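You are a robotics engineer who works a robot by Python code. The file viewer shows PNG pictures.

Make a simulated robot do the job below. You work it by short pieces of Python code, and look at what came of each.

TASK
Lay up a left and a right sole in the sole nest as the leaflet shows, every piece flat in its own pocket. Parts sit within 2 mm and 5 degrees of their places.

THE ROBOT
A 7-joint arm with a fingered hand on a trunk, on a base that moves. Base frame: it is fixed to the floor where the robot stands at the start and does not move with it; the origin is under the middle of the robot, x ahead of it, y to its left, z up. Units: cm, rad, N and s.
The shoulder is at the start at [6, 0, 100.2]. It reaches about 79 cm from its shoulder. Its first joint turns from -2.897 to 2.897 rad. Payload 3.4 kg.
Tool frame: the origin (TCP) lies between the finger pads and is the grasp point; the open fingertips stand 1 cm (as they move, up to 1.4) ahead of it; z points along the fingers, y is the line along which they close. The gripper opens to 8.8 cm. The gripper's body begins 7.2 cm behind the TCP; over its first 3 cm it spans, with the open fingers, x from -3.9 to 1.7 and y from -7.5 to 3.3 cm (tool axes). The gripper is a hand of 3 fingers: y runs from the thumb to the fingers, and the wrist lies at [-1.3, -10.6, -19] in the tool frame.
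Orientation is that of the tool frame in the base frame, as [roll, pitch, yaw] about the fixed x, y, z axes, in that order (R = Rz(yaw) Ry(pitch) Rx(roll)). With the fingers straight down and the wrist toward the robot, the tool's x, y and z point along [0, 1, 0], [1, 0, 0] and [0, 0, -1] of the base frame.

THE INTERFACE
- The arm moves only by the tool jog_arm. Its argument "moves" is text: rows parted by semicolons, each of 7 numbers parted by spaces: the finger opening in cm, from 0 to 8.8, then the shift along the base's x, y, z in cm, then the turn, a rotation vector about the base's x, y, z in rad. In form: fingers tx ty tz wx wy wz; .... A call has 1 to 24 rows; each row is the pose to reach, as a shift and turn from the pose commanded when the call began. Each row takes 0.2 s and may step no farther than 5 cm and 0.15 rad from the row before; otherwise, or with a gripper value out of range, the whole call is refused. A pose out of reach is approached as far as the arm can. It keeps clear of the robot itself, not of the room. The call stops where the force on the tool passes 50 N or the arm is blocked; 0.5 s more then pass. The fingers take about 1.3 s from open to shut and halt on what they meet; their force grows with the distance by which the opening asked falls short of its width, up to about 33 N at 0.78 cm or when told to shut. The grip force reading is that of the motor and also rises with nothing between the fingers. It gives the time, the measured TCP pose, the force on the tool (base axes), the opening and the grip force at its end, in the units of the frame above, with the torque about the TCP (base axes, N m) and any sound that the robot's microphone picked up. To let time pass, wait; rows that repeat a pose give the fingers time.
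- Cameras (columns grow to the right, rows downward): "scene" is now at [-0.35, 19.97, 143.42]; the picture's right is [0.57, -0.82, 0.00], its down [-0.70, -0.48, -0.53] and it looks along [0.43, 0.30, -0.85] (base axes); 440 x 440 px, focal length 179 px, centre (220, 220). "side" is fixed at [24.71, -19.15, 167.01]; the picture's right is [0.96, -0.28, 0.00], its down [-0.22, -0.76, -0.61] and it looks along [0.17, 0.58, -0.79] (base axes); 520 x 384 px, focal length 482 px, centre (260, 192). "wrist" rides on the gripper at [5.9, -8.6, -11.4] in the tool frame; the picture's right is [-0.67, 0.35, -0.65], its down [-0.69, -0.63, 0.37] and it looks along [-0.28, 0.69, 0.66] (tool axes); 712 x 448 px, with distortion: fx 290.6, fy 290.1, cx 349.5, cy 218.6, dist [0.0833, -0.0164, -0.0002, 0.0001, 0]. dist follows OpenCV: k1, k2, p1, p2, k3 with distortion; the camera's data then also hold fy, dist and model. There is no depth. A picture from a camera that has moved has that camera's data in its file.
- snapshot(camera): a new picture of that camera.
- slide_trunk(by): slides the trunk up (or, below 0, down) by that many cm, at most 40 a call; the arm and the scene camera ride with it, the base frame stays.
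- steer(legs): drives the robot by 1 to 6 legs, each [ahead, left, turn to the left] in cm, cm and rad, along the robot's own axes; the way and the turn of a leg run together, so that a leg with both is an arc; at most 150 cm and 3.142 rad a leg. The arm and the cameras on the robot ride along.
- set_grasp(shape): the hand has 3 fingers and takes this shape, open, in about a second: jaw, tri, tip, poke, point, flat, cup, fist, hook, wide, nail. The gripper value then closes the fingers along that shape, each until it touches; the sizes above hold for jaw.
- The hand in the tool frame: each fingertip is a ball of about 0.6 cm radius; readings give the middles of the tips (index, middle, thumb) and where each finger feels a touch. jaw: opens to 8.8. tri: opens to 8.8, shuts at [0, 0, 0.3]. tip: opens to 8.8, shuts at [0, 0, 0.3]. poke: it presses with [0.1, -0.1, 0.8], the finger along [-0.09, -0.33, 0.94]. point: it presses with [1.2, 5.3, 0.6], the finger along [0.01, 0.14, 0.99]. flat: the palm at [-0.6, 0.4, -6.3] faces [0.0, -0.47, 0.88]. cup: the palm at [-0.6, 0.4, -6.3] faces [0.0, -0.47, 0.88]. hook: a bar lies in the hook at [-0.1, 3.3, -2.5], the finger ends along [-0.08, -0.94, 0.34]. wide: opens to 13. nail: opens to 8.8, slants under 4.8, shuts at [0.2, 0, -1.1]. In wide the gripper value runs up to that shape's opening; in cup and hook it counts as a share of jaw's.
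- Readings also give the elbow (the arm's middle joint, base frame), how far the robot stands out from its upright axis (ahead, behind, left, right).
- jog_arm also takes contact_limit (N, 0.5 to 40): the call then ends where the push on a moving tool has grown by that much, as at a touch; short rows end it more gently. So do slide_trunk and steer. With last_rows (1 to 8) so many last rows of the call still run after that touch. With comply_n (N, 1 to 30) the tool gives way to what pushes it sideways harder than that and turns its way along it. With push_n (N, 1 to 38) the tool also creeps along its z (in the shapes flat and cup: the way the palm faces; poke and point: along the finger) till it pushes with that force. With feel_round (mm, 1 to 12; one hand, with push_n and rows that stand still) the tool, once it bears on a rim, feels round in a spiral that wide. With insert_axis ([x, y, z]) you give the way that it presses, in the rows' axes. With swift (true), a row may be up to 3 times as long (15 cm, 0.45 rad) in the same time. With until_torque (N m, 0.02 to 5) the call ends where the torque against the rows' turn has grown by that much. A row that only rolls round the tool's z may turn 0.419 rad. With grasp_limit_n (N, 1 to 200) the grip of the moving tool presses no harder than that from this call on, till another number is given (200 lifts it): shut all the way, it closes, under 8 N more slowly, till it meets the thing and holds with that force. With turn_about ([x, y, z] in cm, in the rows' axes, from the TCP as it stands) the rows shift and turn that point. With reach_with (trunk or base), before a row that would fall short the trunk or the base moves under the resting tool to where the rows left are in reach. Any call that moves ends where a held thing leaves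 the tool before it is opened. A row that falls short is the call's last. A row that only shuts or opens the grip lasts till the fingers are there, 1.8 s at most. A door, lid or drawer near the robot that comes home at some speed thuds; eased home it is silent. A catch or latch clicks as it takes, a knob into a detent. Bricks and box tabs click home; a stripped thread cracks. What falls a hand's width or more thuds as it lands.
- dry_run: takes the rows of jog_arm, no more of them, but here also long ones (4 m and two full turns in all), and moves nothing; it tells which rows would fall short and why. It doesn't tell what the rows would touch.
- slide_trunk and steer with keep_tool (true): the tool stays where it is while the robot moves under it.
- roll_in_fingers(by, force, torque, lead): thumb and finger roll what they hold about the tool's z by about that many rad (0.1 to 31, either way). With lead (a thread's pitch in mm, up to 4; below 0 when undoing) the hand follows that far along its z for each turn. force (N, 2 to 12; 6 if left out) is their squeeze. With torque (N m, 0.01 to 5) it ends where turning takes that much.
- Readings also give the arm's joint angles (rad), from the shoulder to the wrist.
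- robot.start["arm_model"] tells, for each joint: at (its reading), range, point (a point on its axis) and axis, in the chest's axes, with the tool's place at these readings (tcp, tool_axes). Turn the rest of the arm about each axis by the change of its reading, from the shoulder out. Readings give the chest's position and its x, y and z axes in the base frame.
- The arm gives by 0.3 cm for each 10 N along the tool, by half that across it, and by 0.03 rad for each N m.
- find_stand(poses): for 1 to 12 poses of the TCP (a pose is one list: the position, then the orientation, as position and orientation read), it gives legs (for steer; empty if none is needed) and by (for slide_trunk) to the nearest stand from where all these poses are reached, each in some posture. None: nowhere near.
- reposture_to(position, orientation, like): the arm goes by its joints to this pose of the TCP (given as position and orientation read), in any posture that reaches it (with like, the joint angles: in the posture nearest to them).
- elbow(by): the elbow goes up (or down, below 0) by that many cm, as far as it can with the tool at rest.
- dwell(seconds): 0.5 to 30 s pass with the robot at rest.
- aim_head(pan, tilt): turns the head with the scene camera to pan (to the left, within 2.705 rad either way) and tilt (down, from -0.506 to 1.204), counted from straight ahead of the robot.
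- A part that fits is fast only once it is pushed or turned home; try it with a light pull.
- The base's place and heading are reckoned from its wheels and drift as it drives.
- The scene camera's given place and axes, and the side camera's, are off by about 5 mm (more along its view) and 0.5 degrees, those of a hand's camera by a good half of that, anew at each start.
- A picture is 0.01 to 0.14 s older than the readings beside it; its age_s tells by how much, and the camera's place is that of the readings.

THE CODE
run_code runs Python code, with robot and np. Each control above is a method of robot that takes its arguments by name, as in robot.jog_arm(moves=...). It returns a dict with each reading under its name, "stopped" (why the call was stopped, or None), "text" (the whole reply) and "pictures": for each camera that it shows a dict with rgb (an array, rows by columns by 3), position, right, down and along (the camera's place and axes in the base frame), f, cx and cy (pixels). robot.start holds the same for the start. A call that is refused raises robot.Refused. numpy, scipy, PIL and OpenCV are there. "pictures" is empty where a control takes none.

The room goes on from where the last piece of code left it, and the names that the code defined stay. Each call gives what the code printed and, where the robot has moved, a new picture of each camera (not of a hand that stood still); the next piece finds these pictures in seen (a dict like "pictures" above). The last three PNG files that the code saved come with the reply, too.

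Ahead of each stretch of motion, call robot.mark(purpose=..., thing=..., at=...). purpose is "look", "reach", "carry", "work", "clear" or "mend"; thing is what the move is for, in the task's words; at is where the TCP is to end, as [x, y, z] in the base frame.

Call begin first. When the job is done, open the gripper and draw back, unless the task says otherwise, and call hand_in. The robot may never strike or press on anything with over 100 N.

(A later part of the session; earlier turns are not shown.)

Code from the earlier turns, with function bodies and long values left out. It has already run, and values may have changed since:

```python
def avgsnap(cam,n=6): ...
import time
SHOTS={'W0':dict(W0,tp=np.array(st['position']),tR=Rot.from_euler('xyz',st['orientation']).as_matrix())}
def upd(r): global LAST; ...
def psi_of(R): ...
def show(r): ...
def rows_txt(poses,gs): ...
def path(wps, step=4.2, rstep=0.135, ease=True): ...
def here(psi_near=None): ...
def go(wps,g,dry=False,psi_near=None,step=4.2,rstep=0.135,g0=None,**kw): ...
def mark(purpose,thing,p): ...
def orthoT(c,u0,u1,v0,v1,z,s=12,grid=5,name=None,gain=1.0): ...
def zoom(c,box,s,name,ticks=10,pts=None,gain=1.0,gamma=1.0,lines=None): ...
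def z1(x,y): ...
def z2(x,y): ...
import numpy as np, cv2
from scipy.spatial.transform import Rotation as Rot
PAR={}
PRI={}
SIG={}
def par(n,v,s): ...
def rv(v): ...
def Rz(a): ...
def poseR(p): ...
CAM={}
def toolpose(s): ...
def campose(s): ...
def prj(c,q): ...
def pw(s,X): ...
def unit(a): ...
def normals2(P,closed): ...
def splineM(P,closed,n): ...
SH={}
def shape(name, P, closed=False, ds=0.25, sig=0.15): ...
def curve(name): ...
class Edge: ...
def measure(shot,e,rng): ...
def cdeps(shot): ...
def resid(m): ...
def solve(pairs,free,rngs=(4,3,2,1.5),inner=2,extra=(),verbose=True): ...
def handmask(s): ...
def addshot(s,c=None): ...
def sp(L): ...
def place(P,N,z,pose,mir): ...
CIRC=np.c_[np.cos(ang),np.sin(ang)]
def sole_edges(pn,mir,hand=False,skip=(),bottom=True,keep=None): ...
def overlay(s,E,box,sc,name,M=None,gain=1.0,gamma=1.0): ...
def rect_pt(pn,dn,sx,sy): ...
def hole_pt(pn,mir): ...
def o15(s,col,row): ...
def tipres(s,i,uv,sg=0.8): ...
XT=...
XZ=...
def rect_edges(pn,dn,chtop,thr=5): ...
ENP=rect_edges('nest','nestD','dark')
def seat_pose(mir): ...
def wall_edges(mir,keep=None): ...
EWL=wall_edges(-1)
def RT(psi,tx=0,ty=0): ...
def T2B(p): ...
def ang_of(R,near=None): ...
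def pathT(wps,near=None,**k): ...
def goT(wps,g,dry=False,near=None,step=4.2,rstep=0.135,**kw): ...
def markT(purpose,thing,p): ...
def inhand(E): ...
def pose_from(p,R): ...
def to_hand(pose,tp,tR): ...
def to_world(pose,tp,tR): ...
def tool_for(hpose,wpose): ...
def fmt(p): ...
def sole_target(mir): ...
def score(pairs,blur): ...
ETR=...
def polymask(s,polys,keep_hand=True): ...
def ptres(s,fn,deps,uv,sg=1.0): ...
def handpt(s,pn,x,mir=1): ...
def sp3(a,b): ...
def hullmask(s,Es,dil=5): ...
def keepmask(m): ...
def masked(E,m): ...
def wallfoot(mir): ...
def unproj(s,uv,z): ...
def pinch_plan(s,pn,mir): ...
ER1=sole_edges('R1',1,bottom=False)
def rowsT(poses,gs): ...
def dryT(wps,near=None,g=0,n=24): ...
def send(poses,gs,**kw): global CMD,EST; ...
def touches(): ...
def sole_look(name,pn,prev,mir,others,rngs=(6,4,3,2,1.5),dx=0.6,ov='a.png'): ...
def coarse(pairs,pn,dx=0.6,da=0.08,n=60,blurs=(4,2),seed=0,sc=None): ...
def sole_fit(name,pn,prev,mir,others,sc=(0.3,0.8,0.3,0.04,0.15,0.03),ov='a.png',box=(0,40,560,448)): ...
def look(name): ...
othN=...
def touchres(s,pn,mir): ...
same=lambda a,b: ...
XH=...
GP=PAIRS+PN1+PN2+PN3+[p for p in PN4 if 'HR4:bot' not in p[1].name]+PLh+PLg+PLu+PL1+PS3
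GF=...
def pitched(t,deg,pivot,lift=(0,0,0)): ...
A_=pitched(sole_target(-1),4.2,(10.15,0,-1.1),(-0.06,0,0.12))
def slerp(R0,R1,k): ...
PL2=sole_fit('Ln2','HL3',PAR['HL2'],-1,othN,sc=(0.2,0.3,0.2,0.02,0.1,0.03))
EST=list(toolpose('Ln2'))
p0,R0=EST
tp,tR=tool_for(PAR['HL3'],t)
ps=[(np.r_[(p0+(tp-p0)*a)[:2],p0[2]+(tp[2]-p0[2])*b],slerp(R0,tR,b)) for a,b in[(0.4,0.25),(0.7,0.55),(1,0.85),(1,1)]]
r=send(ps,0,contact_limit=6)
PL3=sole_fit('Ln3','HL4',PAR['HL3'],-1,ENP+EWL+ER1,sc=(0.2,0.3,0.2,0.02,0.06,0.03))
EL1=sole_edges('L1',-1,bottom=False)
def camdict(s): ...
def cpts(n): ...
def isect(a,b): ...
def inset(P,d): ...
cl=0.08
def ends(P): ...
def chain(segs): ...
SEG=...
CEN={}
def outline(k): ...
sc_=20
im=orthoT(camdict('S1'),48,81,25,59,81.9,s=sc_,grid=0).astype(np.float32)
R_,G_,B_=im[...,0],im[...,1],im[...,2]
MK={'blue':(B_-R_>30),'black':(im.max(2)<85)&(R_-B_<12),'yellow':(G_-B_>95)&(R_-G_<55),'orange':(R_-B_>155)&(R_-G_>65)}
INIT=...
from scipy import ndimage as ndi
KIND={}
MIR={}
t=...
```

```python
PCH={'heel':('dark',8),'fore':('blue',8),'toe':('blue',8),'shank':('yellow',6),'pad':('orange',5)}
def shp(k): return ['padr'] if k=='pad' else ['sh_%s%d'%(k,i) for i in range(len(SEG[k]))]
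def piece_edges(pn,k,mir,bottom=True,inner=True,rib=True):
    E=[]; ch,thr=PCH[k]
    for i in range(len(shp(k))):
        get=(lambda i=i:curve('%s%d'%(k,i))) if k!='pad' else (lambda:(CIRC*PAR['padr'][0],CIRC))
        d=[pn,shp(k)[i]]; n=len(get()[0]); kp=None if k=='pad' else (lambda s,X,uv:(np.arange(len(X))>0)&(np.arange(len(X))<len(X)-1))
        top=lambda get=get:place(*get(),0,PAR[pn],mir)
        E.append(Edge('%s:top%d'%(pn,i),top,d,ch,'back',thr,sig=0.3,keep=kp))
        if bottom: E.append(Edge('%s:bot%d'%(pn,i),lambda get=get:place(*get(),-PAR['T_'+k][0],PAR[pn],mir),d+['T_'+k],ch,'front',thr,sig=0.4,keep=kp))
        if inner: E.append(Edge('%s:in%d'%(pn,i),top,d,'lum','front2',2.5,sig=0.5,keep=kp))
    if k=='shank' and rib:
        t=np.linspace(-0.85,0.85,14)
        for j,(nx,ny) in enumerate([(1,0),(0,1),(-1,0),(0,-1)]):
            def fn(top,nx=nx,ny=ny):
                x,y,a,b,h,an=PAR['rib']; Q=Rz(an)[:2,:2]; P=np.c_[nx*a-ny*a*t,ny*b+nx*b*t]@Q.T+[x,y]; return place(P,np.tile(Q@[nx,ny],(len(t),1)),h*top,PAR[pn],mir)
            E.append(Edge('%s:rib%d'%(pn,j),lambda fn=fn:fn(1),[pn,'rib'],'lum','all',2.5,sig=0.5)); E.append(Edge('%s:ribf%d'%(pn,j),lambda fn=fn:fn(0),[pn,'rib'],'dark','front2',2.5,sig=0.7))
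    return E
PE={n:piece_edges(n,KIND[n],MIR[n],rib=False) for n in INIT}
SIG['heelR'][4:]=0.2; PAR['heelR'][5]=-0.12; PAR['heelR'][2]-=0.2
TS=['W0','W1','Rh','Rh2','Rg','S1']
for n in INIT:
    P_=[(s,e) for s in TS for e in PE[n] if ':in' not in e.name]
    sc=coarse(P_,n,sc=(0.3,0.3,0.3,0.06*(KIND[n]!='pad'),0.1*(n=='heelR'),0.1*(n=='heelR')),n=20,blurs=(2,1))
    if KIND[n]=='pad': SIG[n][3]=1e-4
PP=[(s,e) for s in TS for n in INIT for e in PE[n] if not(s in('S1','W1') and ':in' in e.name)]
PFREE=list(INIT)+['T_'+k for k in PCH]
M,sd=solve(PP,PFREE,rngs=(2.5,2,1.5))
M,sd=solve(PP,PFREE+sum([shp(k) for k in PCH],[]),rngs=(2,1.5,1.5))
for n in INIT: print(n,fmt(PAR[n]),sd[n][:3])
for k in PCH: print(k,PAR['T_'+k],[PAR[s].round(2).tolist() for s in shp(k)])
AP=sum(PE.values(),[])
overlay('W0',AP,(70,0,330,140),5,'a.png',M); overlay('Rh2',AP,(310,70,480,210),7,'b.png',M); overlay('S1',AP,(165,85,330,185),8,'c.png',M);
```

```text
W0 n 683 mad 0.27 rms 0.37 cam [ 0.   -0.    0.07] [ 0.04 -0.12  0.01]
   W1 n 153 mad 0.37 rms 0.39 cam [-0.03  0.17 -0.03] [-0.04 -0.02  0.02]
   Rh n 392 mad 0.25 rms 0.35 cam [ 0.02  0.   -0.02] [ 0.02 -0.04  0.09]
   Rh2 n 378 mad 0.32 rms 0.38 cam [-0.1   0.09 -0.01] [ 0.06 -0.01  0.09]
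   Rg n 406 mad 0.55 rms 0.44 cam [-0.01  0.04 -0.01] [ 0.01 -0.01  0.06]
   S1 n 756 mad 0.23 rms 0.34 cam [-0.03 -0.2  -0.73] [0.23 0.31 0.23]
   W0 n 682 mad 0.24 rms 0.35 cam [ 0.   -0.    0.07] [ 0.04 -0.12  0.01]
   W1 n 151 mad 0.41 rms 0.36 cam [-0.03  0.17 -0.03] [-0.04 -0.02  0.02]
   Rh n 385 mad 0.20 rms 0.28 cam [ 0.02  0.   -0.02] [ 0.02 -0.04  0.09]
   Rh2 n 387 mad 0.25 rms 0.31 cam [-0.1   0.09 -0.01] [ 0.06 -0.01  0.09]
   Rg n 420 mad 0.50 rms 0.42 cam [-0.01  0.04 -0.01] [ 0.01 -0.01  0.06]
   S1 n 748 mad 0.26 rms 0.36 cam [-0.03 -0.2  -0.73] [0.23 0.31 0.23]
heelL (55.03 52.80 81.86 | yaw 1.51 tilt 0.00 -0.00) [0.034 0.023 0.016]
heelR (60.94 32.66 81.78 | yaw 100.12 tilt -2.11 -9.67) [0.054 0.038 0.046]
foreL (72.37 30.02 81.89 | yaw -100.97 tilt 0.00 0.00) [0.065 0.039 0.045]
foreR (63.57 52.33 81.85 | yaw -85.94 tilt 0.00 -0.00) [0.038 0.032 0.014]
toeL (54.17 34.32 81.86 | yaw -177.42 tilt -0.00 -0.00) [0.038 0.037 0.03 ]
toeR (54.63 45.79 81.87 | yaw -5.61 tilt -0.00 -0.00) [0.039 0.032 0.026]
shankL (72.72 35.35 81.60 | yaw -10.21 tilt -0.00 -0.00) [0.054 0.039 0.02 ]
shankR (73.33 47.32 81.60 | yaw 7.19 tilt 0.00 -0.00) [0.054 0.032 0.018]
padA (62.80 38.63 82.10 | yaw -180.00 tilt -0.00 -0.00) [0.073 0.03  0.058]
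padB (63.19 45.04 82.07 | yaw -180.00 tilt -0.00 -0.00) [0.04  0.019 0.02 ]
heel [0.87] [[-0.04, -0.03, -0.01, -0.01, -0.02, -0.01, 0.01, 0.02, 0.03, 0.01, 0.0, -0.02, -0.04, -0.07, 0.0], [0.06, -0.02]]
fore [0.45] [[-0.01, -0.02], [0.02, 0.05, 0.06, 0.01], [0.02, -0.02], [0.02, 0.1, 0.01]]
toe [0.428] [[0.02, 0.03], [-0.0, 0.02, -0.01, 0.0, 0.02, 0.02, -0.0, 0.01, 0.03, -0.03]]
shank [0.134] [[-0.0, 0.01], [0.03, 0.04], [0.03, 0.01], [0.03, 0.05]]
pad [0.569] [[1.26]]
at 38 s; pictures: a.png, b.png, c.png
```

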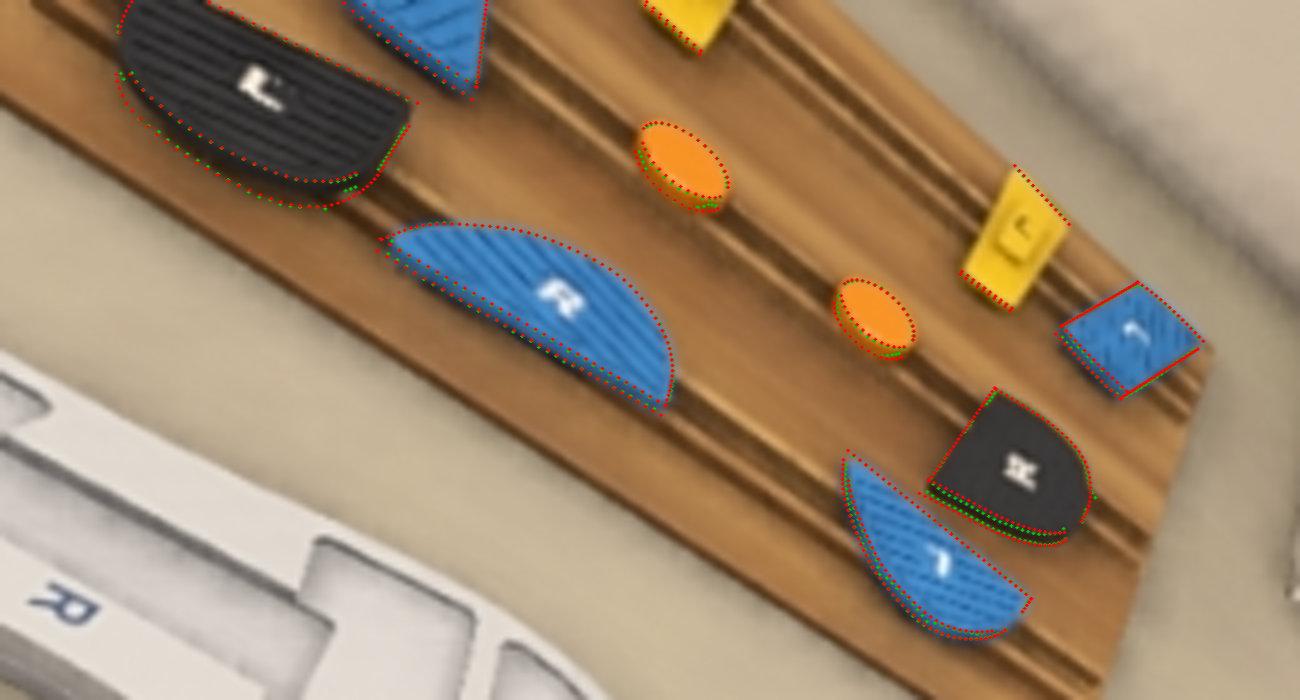

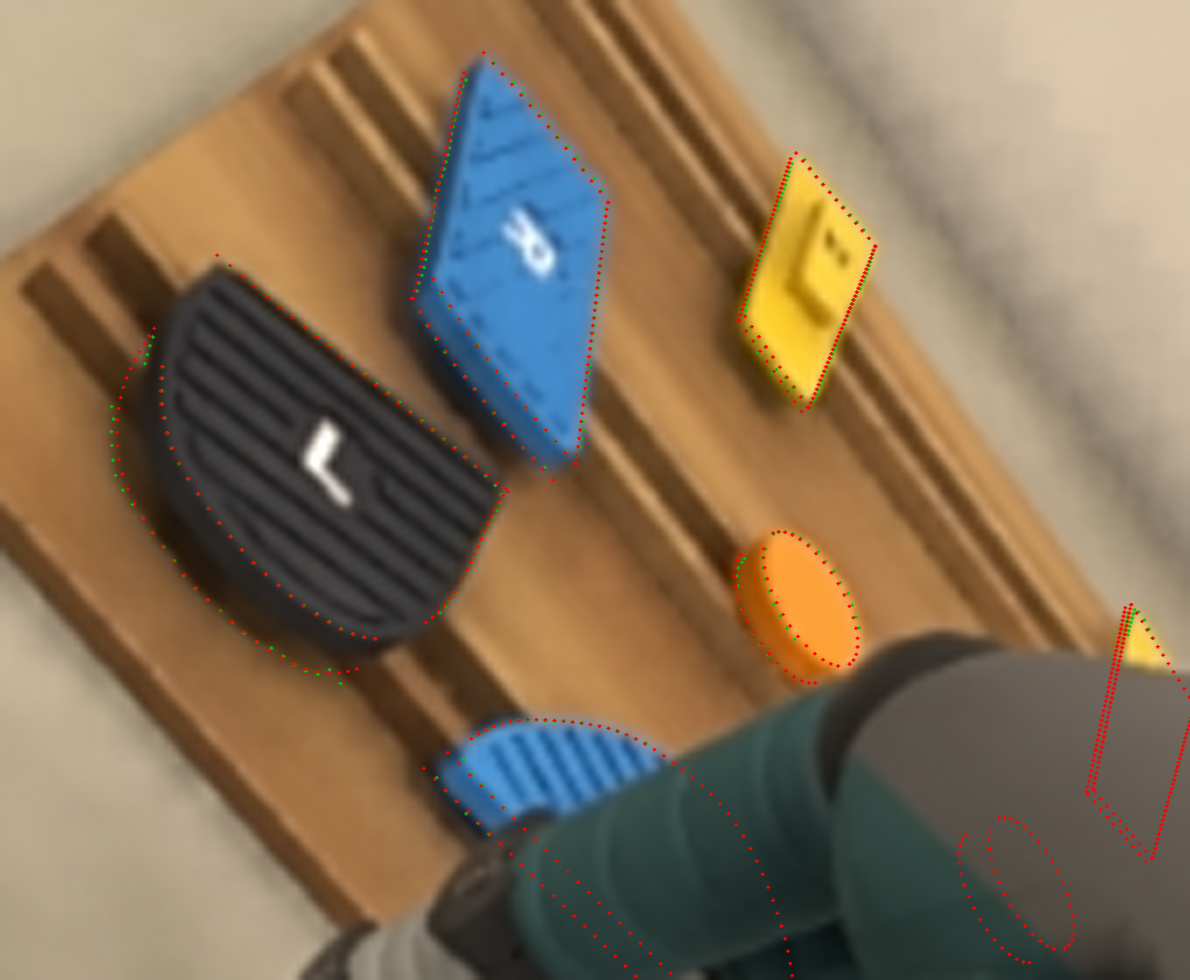

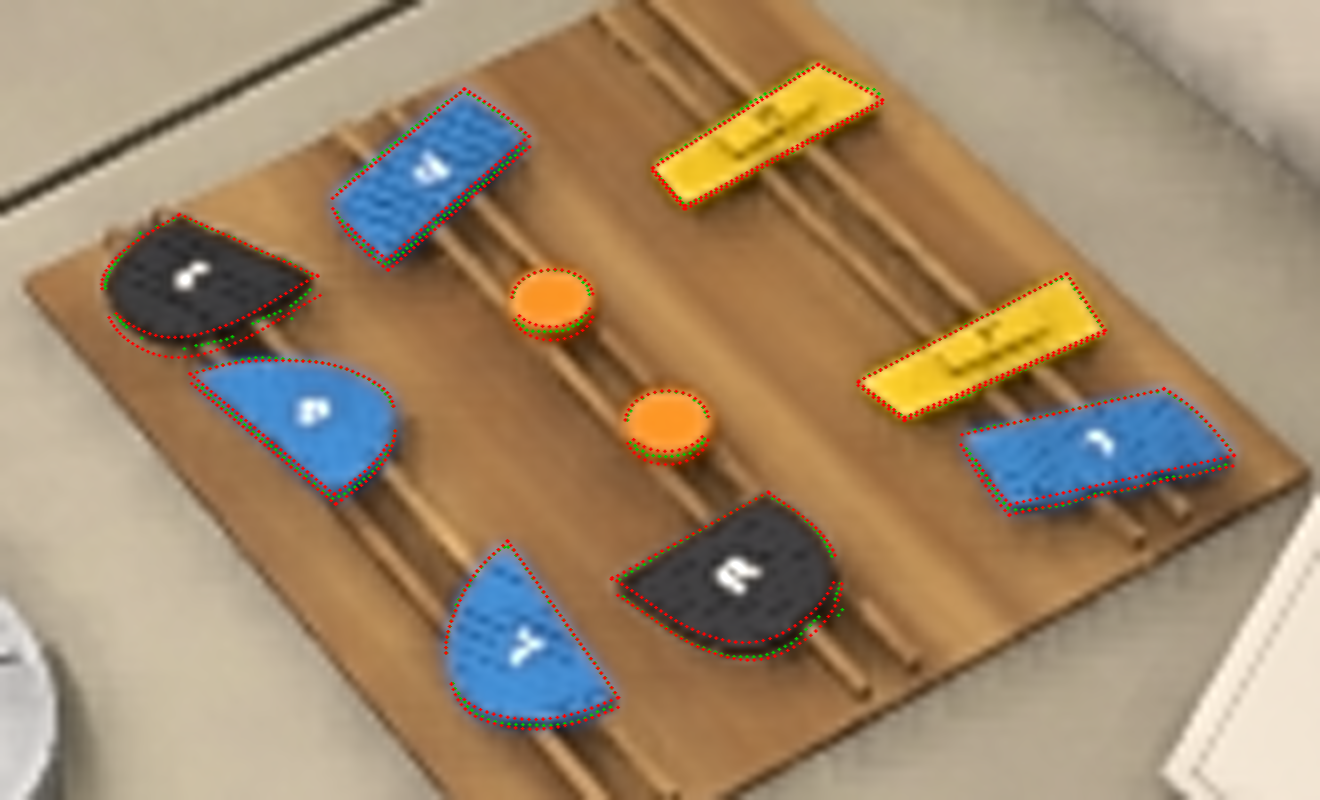

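```python
for k,t in dict(heel=0.5,fore=0.5,toe=0.5,shank=0.23,pad=0.7).items(): par('T_'+k,[t],0.03)
EST=list(toolpose('Ln3')); p0,R0=EST[0].copy(),EST[1].copy()
e=np.array([46.5,6,88.5])
markT('clear','left midsole',e)
r=send([(p0,R0)],8.8); show(r)
r=goT([(p0+[-0.3,0,2.2],-88,-1.5,7),(e,-80,0,0)],8.8)
markT('reach','orange heel pad',PAR['padA'][:3])
r=upd(robot.set_grasp(shape='tip')); show(r)
look('N1')
PN=[('N1',e) for e in EL1+ER1+ENP]
M,sd=solve(PN,['cam_N1','L1'],rngs=(4,3,2,1.5))
print('L1',fmt(PAR['L1']),'tool',toolpose('N1')[0],ang_of(toolpose('N1')[1]),'est',EST[0])
overlay('N1',EL1+ER1+ENP,(0,0,712,448),2,'a.png',M);
```

```text
t 42.9 uvz [45.96  4.54 82.5 ] psi -88.1 zax [ 0.169 -0.033] F [0.1, 0.4, 0.8] gap 8.15 gf 0.0 stop None
   q [0.511, 0.19, 0.124, 2.403, -1.44, 0.583, 2.485] chest [-0.55, 27.54, 100.11] tips [[0.42, 5.0, 0.15], [-0.88, 5.03, 0.25], [0.01, -4.96, -0.02]]
    mean force: [0.0, -0.04, 0.15]
    joints allow a turn about the tool's z of: [2.967, -0.349]
t 44.0 uvz [46.68  6.14 88.52] psi -79.9 zax [-0.002  0.001] F [0.4, 0.0, 0.0] gap 8.15 gf 0.1 stop None
   q [0.52, 0.031, 0.18, 2.286, -0.941, 0.719, 1.768] chest [-0.55, 27.54, 100.11] tips [[0.42, 5.0, 0.15], [-0.88, 5.03, 0.25], [0.01, -4.96, -0.02]]
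    joints allow a turn about the tool's z of: [2.793, -0.524]
t 44.9 uvz [46.67  6.16 88.49] psi -80.1 zax [-0.001  0.   ] F [-1.1, -0.1, -0.6] gap 8.02 gf 0.0 stop None
   q [0.518, 0.033, 0.18, 2.286, -0.942, 0.719, 1.77] chest [-0.55, 27.54, 100.11] tips [[0.0, 4.77, 0.17], [-0.79, -0.22, -3.62], [0.01, -4.96, -0.02]]
   N1 n 750 mad 0.15 rms 0.32 cam [-0.2  -0.04 -0.07] [-0.38 -0.04  0.44]
L1 (45.78 4.82 82.78 | yaw -2.70 tilt -0.38 0.03) tool [46.467  6.026 88.49 ] [-79.66   -0.388  -0.089] est [46.5  6.  88.5]
at 45 s; pictures: scene, wrist, side, a.png
```

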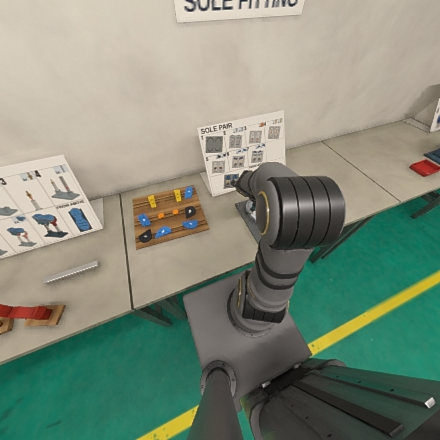

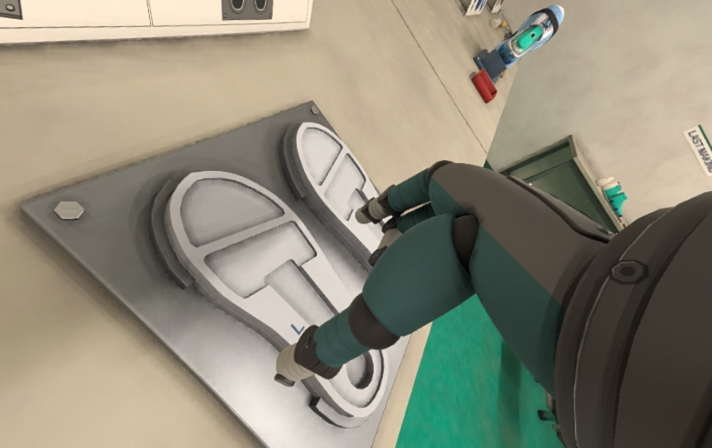

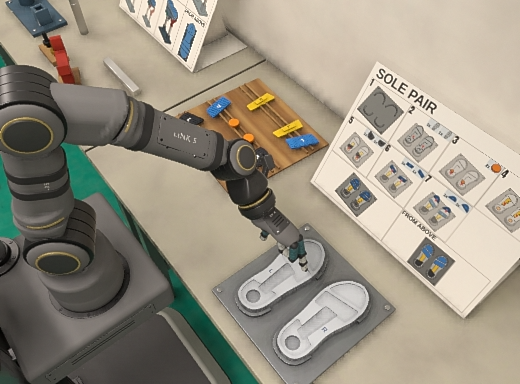

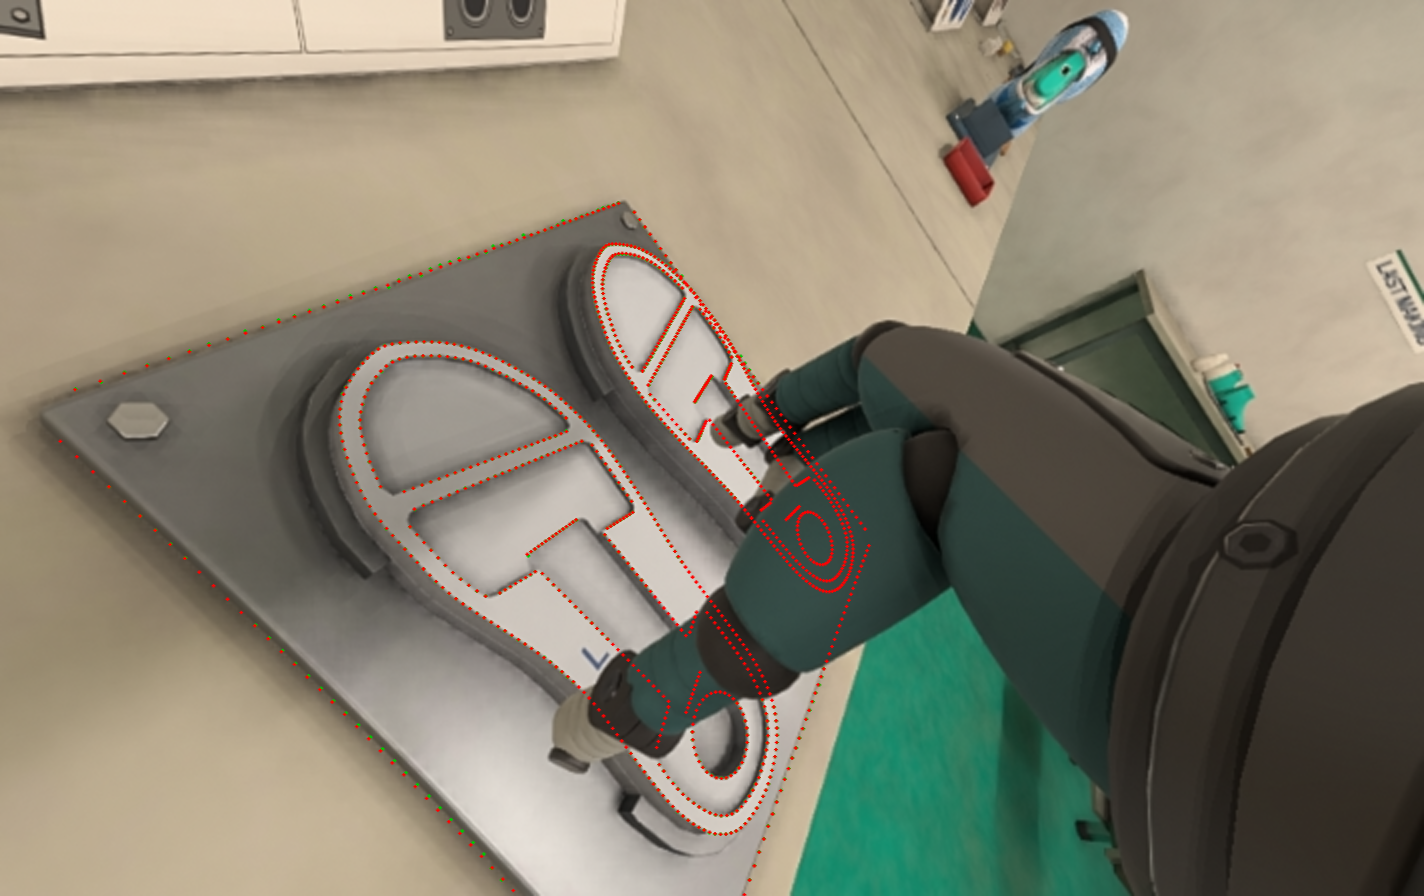

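```python
SHOTS['S4']=avgsnap('side',8); addshot('S4'); PAR['cam_S4']=PAR['cam_S1'].copy(); SIG['cam_S4'][:]=100
CAM['S4']['mask']=polymask('S4',[[(0,55),(70,55),(160,100),(262,135),(280,165),(285,210),(312,240),(312,275),(288,275),(255,240),(215,180),(120,160),(110,200),(175,290),(235,384),(0,384)]],False)
for e in ENP: e.sig=0.8
for pn in('R1','L1'):
    PRI[pn]=PAR[pn].copy(); PRI[pn][4:]=0; PAR[pn][4:]=0; PAR[pn][2]=82.89; SIG[pn][:]=[.3,.3,.3,.02,5e-4,5e-4]
XZ2=[((lambda:np.r_[(PAR['R1'][2]-PAR['nest'][2]-PAR['soleT'][0])/0.03,(PAR['R1'][2]-PAR['L1'][2])/0.005]),['R1','L1','nest','soleT'])]
for s,e in GP:
    if e.name.startswith('nest:'): e.sig=0.8
PN=[('N1',e) for e in EL1+ER1+ENP]; PS4=[('S4',e) for e in EL1+ER1+ENP+ETR]
GP=GP+PL2+[p for p in PL3 if 'HL4:bot' not in p[1].name]+PN+PS4; GF=GF+['cam_Ln2','cam_Ln3','cam_N1','cam_S4','HL3','HL4','L1']
for s,e in GP:
    if e.name.startswith('nest:'): e.sig=0.8
XS=[same('cam_S1','cam_S3'),same('cam_S1','cam_S4')]
M,sd=solve(GP,GF,rngs=(2,1.5,1.5),extra=XT+XZ+XZ2+XH+XS)
for f in ['mount','nest','nestD','trayD','ztab','seat','wall','soleT','pd','hole']: print(f,PAR[f],sd[f])
print('R1',fmt(PAR['R1']),'target',fmt(sole_target(1))); print('L1',fmt(PAR['L1']),'target',fmt(sole_target(-1)))
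M,sd=solve(PP,list(INIT),rngs=(2,1.5),verbose=False)
for n in INIT: print(n,fmt(PAR[n]))
EST=list(toolpose('N1'))
h=PAR['padA'][:3]+[0,0,3.6]; WP=[((54,22,89),-65),(h+[-0.5,-1.5,1.5],-46),(h,-45)]
if dryT(WP+[(h-[0,0,3],-45)]):
    markT('reach','orange heel pad',PAR['padA'][:3]+[0,0,0.5])
    r=goT(WP,4.6)
    look('Ah')
```

```text
W0 n 1302 mad 0.14 rms 0.19 cam [ 0.   -0.    0.03] [ 0.03 -0.11  0.01]
   W1 n 1142 mad 0.26 rms 0.31 cam [-0.01  0.07 -0.01] [-0.02  0.01  0.04]
   Rh n 720 mad 0.12 rms 0.20 cam [ 0.03 -0.04 -0.02] [ 0.02 -0.03  0.05]
   Rh2 n 578 mad 0.13 rms 0.17 cam [-0.09  0.05 -0.01] [ 0.04 -0.01  0.05]
   S1 n 1863 mad 0.15 rms 0.18 cam [ 0.03 -0.05 -0.79] [0.17 0.32 0.22]
   C1 n 746 mad 0.23 rms 0.25 cam [-0.28 -0.39  0.39] [0.06 0.14 0.56]
   Rg n 420 mad 0.11 rms 0.14 cam [-0. -0. -0.] [ 0.01 -0.01  0.03]
   Rn1 n 958 mad 0.19 rms 0.25 cam [-0.01 -0.04  0.06] [-0.05  0.06  0.  ]
   Rn2 n 876 mad 0.17 rms 0.21 cam [-0.02  0.01 -0.02] [-0.1  -0.03  0.  ]
   Rn3 n 921 mad 0.15 rms 0.24 cam [ 0.11 -0.02  0.  ] [-0.03 -0.09 -0.09]
   Rn4 n 900 mad 0.16 rms 0.21 cam [-0.02  0.01  0.01] [-0.03 -0.09 -0.1 ]
   Lh n 467 mad 0.12 rms 0.16 cam [0.08 0.04 0.03] [-0.05  0.03 -0.01]
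   Lg n 469 mad 0.11 rms 0.19 cam [ 0.05  0.02 -0.05] [ 0.01 -0.03 -0.04]
   Lu n 440 mad 0.12 rms 0.24 cam [ 0.04 -0.07 -0.01] [ 0.01 -0.   -0.04]
   Ln1 n 772 mad 0.14 rms 0.29 cam [-0.06 -0.1  -0.06] [-0.04 -0.01 -0.  ]
   S3 n 1109 mad 0.17 rms 0.22 cam [ 0.03 -0.05 -0.79] [0.17 0.32 0.22]
   Ln2 n 761 mad 0.12 rms 0.24 cam [-0.09  0.01 -0.01] [-0.04  0.02  0.03]
   Ln3 n 748 mad 0.12 rms 0.18 cam [ 0.04  0.04 -0.03] [-0.02 -0.03 -0.05]
   N1 n 724 mad 0.11 rms 0.18 cam [-0.05  0.03  0.05] [-0.03  0.    0.07]
   S4 n 1120 mad 0.16 rms 0.23 cam [ 0.03 -0.05 -0.79] [0.17 0.32 0.22]
mount [ 0.142 -0.304 -0.327 -0.002 -0.002  0.001] [0.026 0.023 0.037 0.001 0.001 0.001]
nest [45.943 -0.623 80.868  0.007  0.     0.   ] [0.03  0.027 0.042 0.001 0.    0.   ]
nestD [12.463 12.481  0.794] [0.008 0.011 0.013]
trayD [14.006 15.008  0.532] [0.015 0.012 0.018]
ztab [80.075] [0.043]
seat [-0.066 -5.479  0.058] [0.004 0.005 0.001]
wall [0.076 0.577 0.862] [0.005 0.003 0.006]
soleT [ 1.987 -0.029] [0.008 0.01 ]
pd [0.301] [0.002]
hole [-7.397  0.302  1.365] [0.012 0.009 0.001]
R1 (45.94 -6.11 82.90 | yaw 4.06 tilt 0.02 -0.00) target (45.91 -6.10 82.85 | yaw 3.72 tilt 0.00 0.00)
L1 (45.89 4.92 82.90 | yaw -3.09 tilt 0.01 0.01) target (45.84 4.86 82.85 | yaw -2.95 tilt 0.00 0.00)
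heelL (55.04 52.72 81.84 | yaw 1.39 tilt 0.00 -0.00)
heelR (60.85 32.60 81.71 | yaw 99.74 tilt -1.07 -12.34)
foreL (72.33 29.99 81.89 | yaw -100.95 tilt 0.00 0.00)
foreR (63.59 52.25 81.84 | yaw -85.95 tilt 0.00 0.00)
toeL (54.18 34.29 81.86 | yaw -177.34 tilt -0.00 0.00)
toeR (54.65 45.70 81.86 | yaw -6.01 tilt -0.00 0.00)
shankL (72.66 35.31 81.61 | yaw -10.44 tilt -0.00 0.00)
shankR (73.32 47.25 81.60 | yaw 7.22 tilt 0.00 0.00)
padA (62.80 38.58 82.09 | yaw -180.00 tilt -0.00 0.00)
padB (63.18 44.94 82.08 | yaw -180.00 tilt 0.00 0.00)
11 11 every row is in reach
t 51.8 uvz [62.83 38.39 85.55] psi -45.0 zax [-0.005  0.   ] F [0.2, 0.0, 0.5] gap 4.42 gf 0.1 stop None
   q [-0.04, 0.606, 0.515, 1.676, -1.114, 1.044, 1.911] chest [-0.66, 27.64, 100.09] tips [[0.0, 2.78, 0.34], [-0.76, -0.33, -3.9], [-0.03, -2.87, 0.17]]
    joints allow a turn about the tool's z of: [1.396, -3.316]
at 52 s; pictures: scene, wrist, side
```

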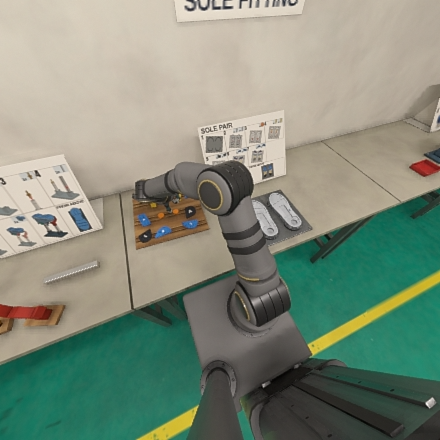

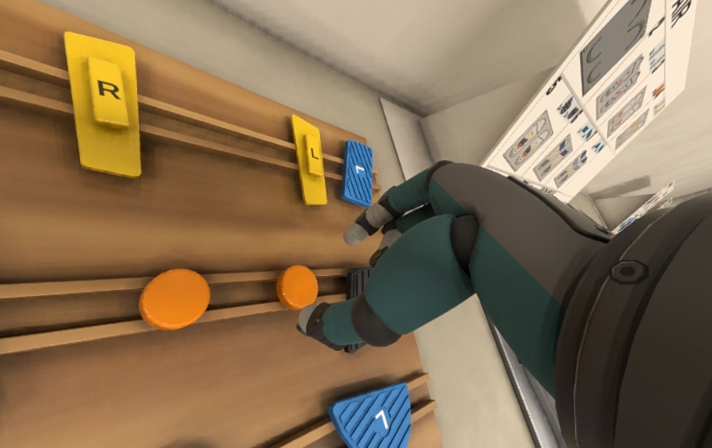

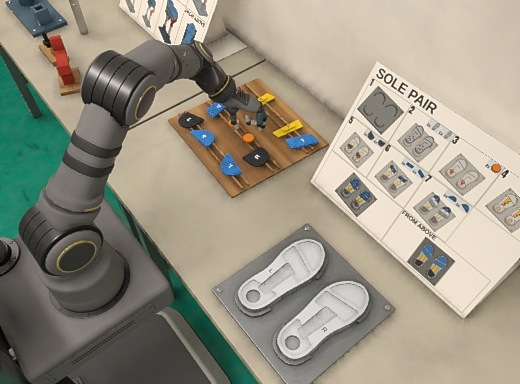

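```python
def handmask(s):
    c=CAM[s]; m=np.zeros((448,712),np.uint8)
    cv2.fillPoly(m,[np.array([(712,185),(640,205),(590,218),(560,198),(510,170),(445,155),(425,162),(420,190),(440,212),(405,222),(380,232),(364,258),(358,285),(385,345),(425,325),(478,296),(500,338),(556,400),(560,448),(712,448)],np.int32)],1)
    p,R=toolpose(s); t=pw(s,c['tips']@R.T+p)
    def cap(a,b,ra,rb):
        for k in np.linspace(0,1,30): cv2.circle(m,tuple(np.round(np.array(a)*(1-k)+np.array(b)*k).astype(int)),int(round(ra*(1-k)+rb*k)),1,-1)
    k=t[2]+[14,8]; cap(t[2],k,16,23); cap(k,(372,320),23,31); cap((372,320),(420,262),31,46)
    k=t[0]*0.45+np.array([400,195])*0.55+[-2,-2]; cap(t[0],k,13,16); cap(k,(440,185),16,26)
    if c['tips'][1][2]>-1: cap(t[1],(445,205),14,22)
    return m>0
CAM['Ah']['mask']=handmask('Ah')
c=CAM['Ah']; v=c['rgb'].copy(); v[c['mask']]=v[c['mask']]*0.6+np.array([100,0,0])
zoom({'rgb':v},(240,130,520,420),4,'c.png')
M,sd=solve([('Ah',e) for n in INIT for e in PE[n] if n not in('heelR','heelL','toeR','foreR')]+[('Ah',e) for e in ETR],['cam_Ah'],rngs=(5,3,2))
print(toolpose('Ah')[0],EST[0])
zoom(c,(50,20,170,190),7,'a.png'); 
orthoT(camdict('Ah'),58,80,26,52,81.37,s=48,grid=1,name='b.png');
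```

```text
Ah n 521 mad 0.60 rms 0.76 cam [ 0.05 -0.03 -0.11] [ 0.02 -0.12  0.12]
[62.89  38.377 85.46 ] [62.795 38.575 85.687]
at 52 s; pictures: c.png, a.png, b.png
```

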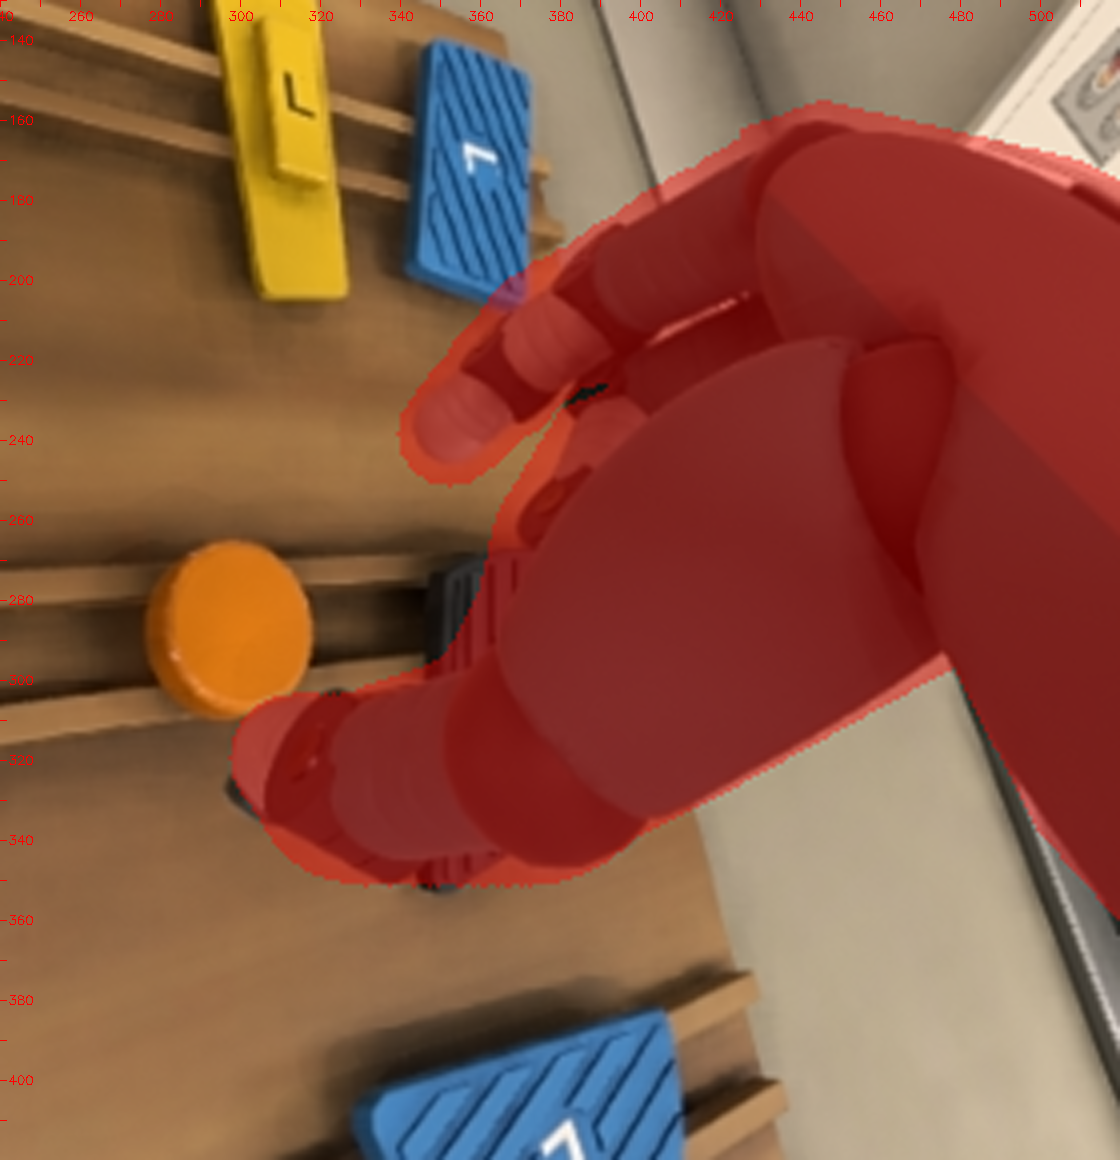

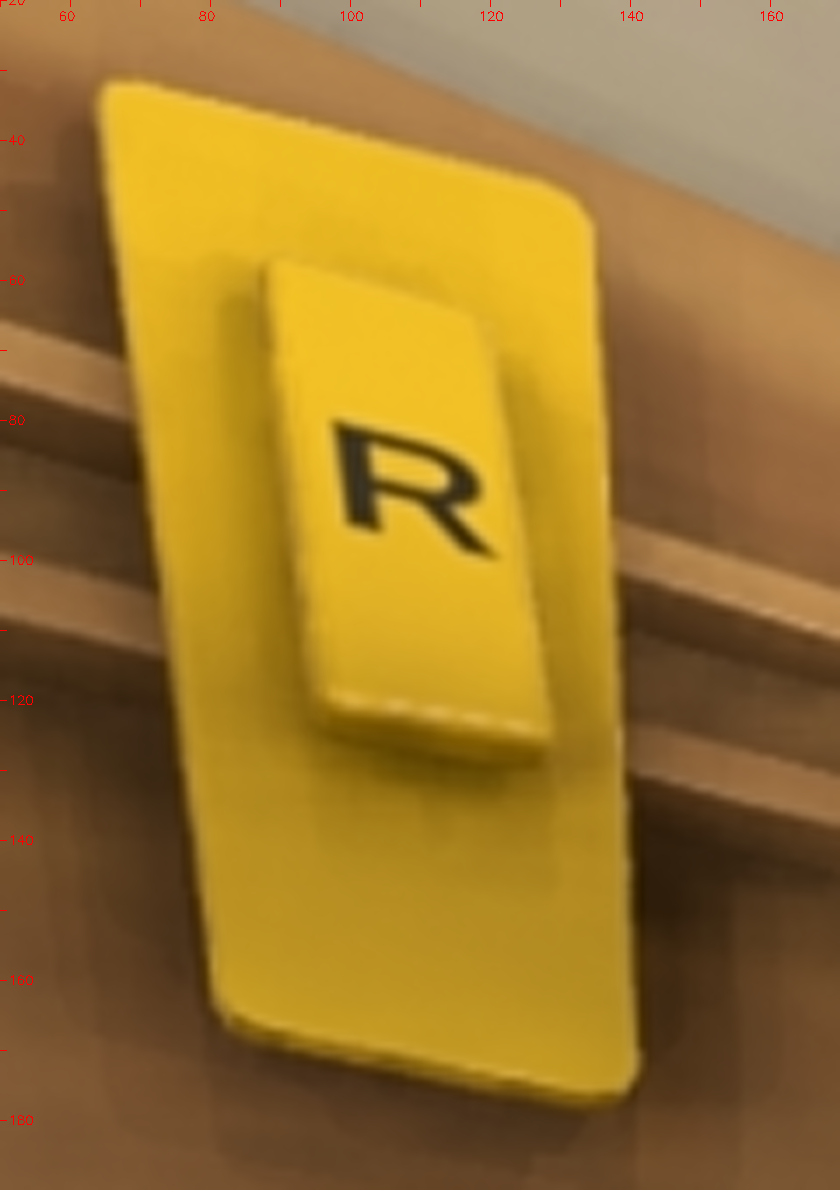

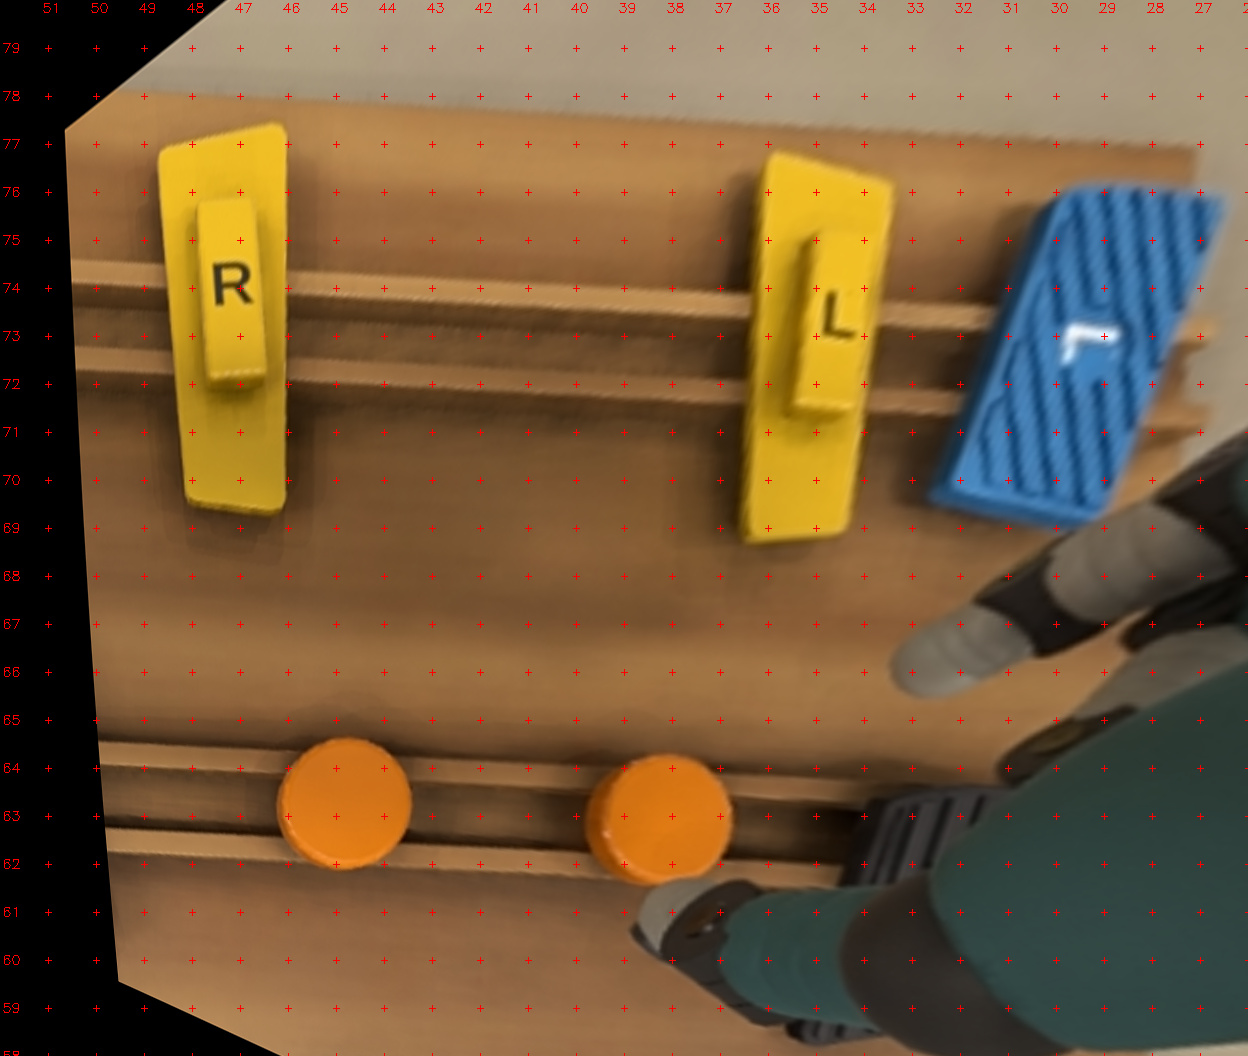

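```python
tr=lambda u,v:((np.array([u,v,0])-PAR['tray'][:3])@poseR(PAR['tray']))[0]
par('rails',[tr(53.6,42),tr(55.4,42),tr(62.2,45),tr(64,45),tr(72.15,45),tr(73.95,45),0.22,0.78],[.3]*6+[.05,.1]); print(PAR['rails'])
ERL=[]; tt=np.linspace(-13.5,13.5,70)
for i in range(6):
    for sg in(1,-1):
        def fn(i=i,sg=sg):
            r=PAR['rails']; return place(np.c_[np.full(len(tt),r[i]+sg*r[6]),tt*sg],np.tile([sg,0],(len(tt),1)),r[7],PAR['tray'],1)
        ERL.append(Edge('rail%d%+d'%(i,sg),fn,['tray','rails'],'lum','all',4,sig=0.6))
PAR['rib'][:]=PRI['rib'][:]=[0.35,-0.05,1.8,0.58,0.5,-0.07]
PE={n:piece_edges(n,KIND[n],MIR[n],bottom=(KIND[n]!='heel')) for n in INIT}
def prism_pts(n,pn=None):
    k=KIND[n]; P=np.vstack([p for p,_ in outline(k)]); pose=PAR[pn or n]
    return np.vstack([place(P,P,z,pose,MIR[n])[0] for z in(0,-PAR['T_'+k][0])])
def ptsmask(s,X,dil=3):
    m=np.zeros(CAM[s]['rgb'].shape[:2],np.uint8); p,R=campose(s); q=(X-p)@R; ok=(q[:,2]>1)&(np.hypot(q[:,0],q[:,1])<1.9*q[:,2])
    if ok.sum()>2: cv2.fillPoly(m,[cv2.convexHull(np.round(prj(CAM[s],q[ok])).astype(np.int32))],1)
    return cv2.dilate(m,np.ones((2*dil+1,2*dil+1)))>0
ONTRAY=list(INIT)
def tray_pairs(s,names=None,extra_mask=None,rails=True):
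    names=list(ONTRAY if names is None else names); m=np.zeros(CAM[s]['rgb'].shape[:2],bool)
    for n in names: m|=ptsmask(s,prism_pts(n),4)
    far=not CAM[s]['wrist'] or s in('W0','W1','Rh','Rh2','Rg')
    E=[e for n in names for e in PE[n] if not(far and(':rib' in e.name or(':in' in e.name and s in('S1','W1'))))]
    if extra_mask is not None: E=masked(E,extra_mask); m|=extra_mask
    return [(s,e) for e in E+masked(ETR+(ERL if rails else []),m)]
PAh=tray_pairs('Ah')
print(coarse([('Ah',e) for n in('shankR','shankL') for e in PE[n] if ':rib' in e.name],'rib',sc=(.3,.15,.1,.05,.1,.02),n=30,blurs=(2,1)),PAR['rib'])
PP=sum([tray_pairs(s,rails=s in('Rh','S1','W0')) for s in TS],[])
PSH=sum([shp(k) for k in PCH],[])+['T_'+k for k in PCH]
for k in PCH: SIG['T_'+k][:]=0.05
XR=[((lambda:np.array([PAR[n][2]-PAR['T_'+KIND[n]][0]-PAR['tray'][2]-PAR['rails'][7] for n in INIT if n!='heelR'])/0.02),list(INIT)+['T_'+k for k in PCH]+['tray','rails'])]
M,sd=solve(PP+PAh,list(INIT)+['cam_Ah','rails','rib'],rngs=(3,2),extra=XR,verbose=False)
GP=GP+PP+PAh; GF=GF+list(INIT)+['cam_Ah','rails','rib']+PSH
t0=time.time(); M,sd=solve(GP,GF,rngs=(2,1.5,1.5),extra=XT+XZ+XZ2+XH+XS+XR); print(time.time()-t0)
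for f in ['mount','tray','trayD','nestD','rails','rib','padr','hole']+['T_'+k for k in PCH]: print(f,PAR[f],sd[f])
for n in list(INIT)+['R1','L1']: print(n,fmt(PAR[n]))
for k in PCH: print(k,[PAR[s].round(2).tolist() for s in shp(k)])
print('tool',toolpose('Ah')[0],ang_of(toolpose('Ah')[1]))
overlay('Ah',[e for _,e in PAh],(0,0,460,448),2.9,'a.png',M);
```

```text
[-10.926  -9.129  -2.495  -0.698   7.441   9.239   0.22    0.78 ]
[-120.1 -120.1 -120.1] [-0.078  0.02   1.768  0.569  0.65  -0.052]
   W0 n 2221 mad 0.18 rms 0.26 cam [ 0.   -0.    0.04] [ 0.01 -0.09  0.01]
   W1 n 1329 mad 0.26 rms 0.30 cam [0.03 0.09 0.01] [-0.02  0.04  0.04]
   Rh n 1316 mad 0.15 rms 0.23 cam [ 0.05 -0.03 -0.03] [-0.   -0.02  0.05]
   Rh2 n 1015 mad 0.13 rms 0.20 cam [-0.07  0.06 -0.02] [0.03 0.02 0.05]
   S1 n 2832 mad 0.17 rms 0.21 cam [ 0.14 -0.06 -0.75] [0.18 0.4  0.21]
   C1 n 746 mad 0.23 rms 0.25 cam [-0.21 -0.38  0.44] [0.05 0.2  0.54]
   Rg n 886 mad 0.15 rms 0.20 cam [-0.11 -0.01  0.09] [0.03 0.06 0.02]
   Rn1 n 958 mad 0.19 rms 0.25 cam [-0.   -0.04  0.06] [-0.04  0.06  0.  ]
   Rn2 n 876 mad 0.17 rms 0.21 cam [-0.02  0.01 -0.02] [-0.09 -0.03 -0.01]
   Rn3 n 924 mad 0.15 rms 0.24 cam [ 0.11 -0.02 -0.  ] [-0.02 -0.09 -0.1 ]
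   Rn4 n 900 mad 0.15 rms 0.20 cam [-0.02  0.01  0.01] [-0.03 -0.09 -0.1 ]
   Lh n 467 mad 0.12 rms 0.16 cam [0.08 0.04 0.03] [-0.06  0.03 -0.01]
   Lg n 469 mad 0.11 rms 0.19 cam [ 0.06  0.02 -0.05] [ 0.01 -0.03 -0.05]
   Lu n 440 mad 0.11 rms 0.23 cam [ 0.04 -0.07 -0.01] [ 0.01 -0.   -0.05]
   Ln1 n 771 mad 0.15 rms 0.29 cam [-0.06 -0.11 -0.06] [-0.05 -0.01  0.  ]
   S3 n 1109 mad 0.18 rms 0.22 cam [ 0.14 -0.06 -0.75] [0.18 0.4  0.21]
   Ln2 n 761 mad 0.12 rms 0.23 cam [-0.09  0.   -0.01] [-0.04  0.03  0.03]
   Ln3 n 748 mad 0.12 rms 0.18 cam [ 0.04  0.03 -0.03] [-0.03 -0.03 -0.06]
   N1 n 723 mad 0.11 rms 0.17 cam [-0.05  0.02  0.05] [-0.03  0.    0.06]
   S4 n 1120 mad 0.16 rms 0.23 cam [ 0.14 -0.06 -0.75] [0.18 0.4  0.21]
   Ah n 884 mad 0.18 rms 0.31 cam [-0.   -0.   -0.08] [-0.06 -0.1   0.07]
18.752280473709106
mount [ 0.145 -0.301 -0.33  -0.002 -0.002  0.001] [0.026 0.023 0.037 0.001 0.001 0.001]
tray [64.526 41.692 80.593 -0.053 -0.     0.   ] [0.038 0.034 0.042 0.001 0.    0.   ]
trayD [13.998 15.02   0.51 ] [0.013 0.011 0.015]
nestD [12.462 12.482  0.79 ] [0.008 0.011 0.013]
rails [-10.965  -9.172  -2.491  -0.693   7.489   9.289   0.242   0.812] [0.02  0.018 0.017 0.017 0.017 0.017 0.002 0.012]
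rib [-0.077  0.054  1.745  0.586  0.692 -0.063] [0.035 0.03  0.009 0.004 0.02  0.009]
padr [1.277] [0.003]
hole [-7.401  0.301  1.365] [0.012 0.009 0.001]
T_heel [0.489] [0.026]
T_fore [0.458] [0.011]
T_toe [0.455] [0.012]
T_shank [0.15] [0.01]
T_pad [0.612] [0.012]
heelL (54.98 52.73 81.89 | yaw 1.49 tilt 0.00 -0.00)
heelR (60.82 32.55 81.74 | yaw 100.26 tilt -0.23 -11.91)
foreL (72.34 29.95 81.88 | yaw -100.98 tilt 0.00 0.00)
foreR (63.53 52.26 81.87 | yaw -85.76 tilt 0.00 -0.00)
toeL (54.14 34.31 81.88 | yaw -177.72 tilt 0.00 -0.00)
toeR (54.63 45.75 81.86 | yaw -5.57 tilt -0.00 -0.00)
shankL (72.65 35.22 81.59 | yaw -10.41 tilt -0.00 0.00)
shankR (73.30 47.25 81.58 | yaw 7.24 tilt 0.00 -0.00)
padA (62.78 38.55 82.04 | yaw -180.00 tilt -0.00 0.00)
padB (63.12 44.98 82.08 | yaw -180.00 tilt -0.00 -0.00)
R1 (45.94 -6.11 82.90 | yaw 4.04 tilt 0.02 0.00)
L1 (45.90 4.92 82.90 | yaw -3.13 tilt 0.00 0.01)
heel [[-0.05, -0.03, -0.02, -0.01, 0.01, -0.01, 0.0, 0.01, 0.03, 0.01, -0.01, -0.03, -0.02, -0.02, -0.04], [0.05, -0.03]]
fore [[-0.01, -0.01], [0.02, 0.03, 0.04, -0.01], [0.01, -0.01], [0.03, 0.04, 0.01]]
toe [[-0.02, -0.0], [-0.04, 0.02, -0.02, -0.01, 0.01, 0.0, -0.01, -0.0, 0.01, -0.04]]
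shank [[-0.01, 0.01], [0.01, 0.01], [0.01, -0.0], [0.02, 0.01]]
pad [[1.28]]
tool [62.835 38.404 85.494] [-44.966   0.092  -0.15 ]
at 52 s; pictures: a.png
```

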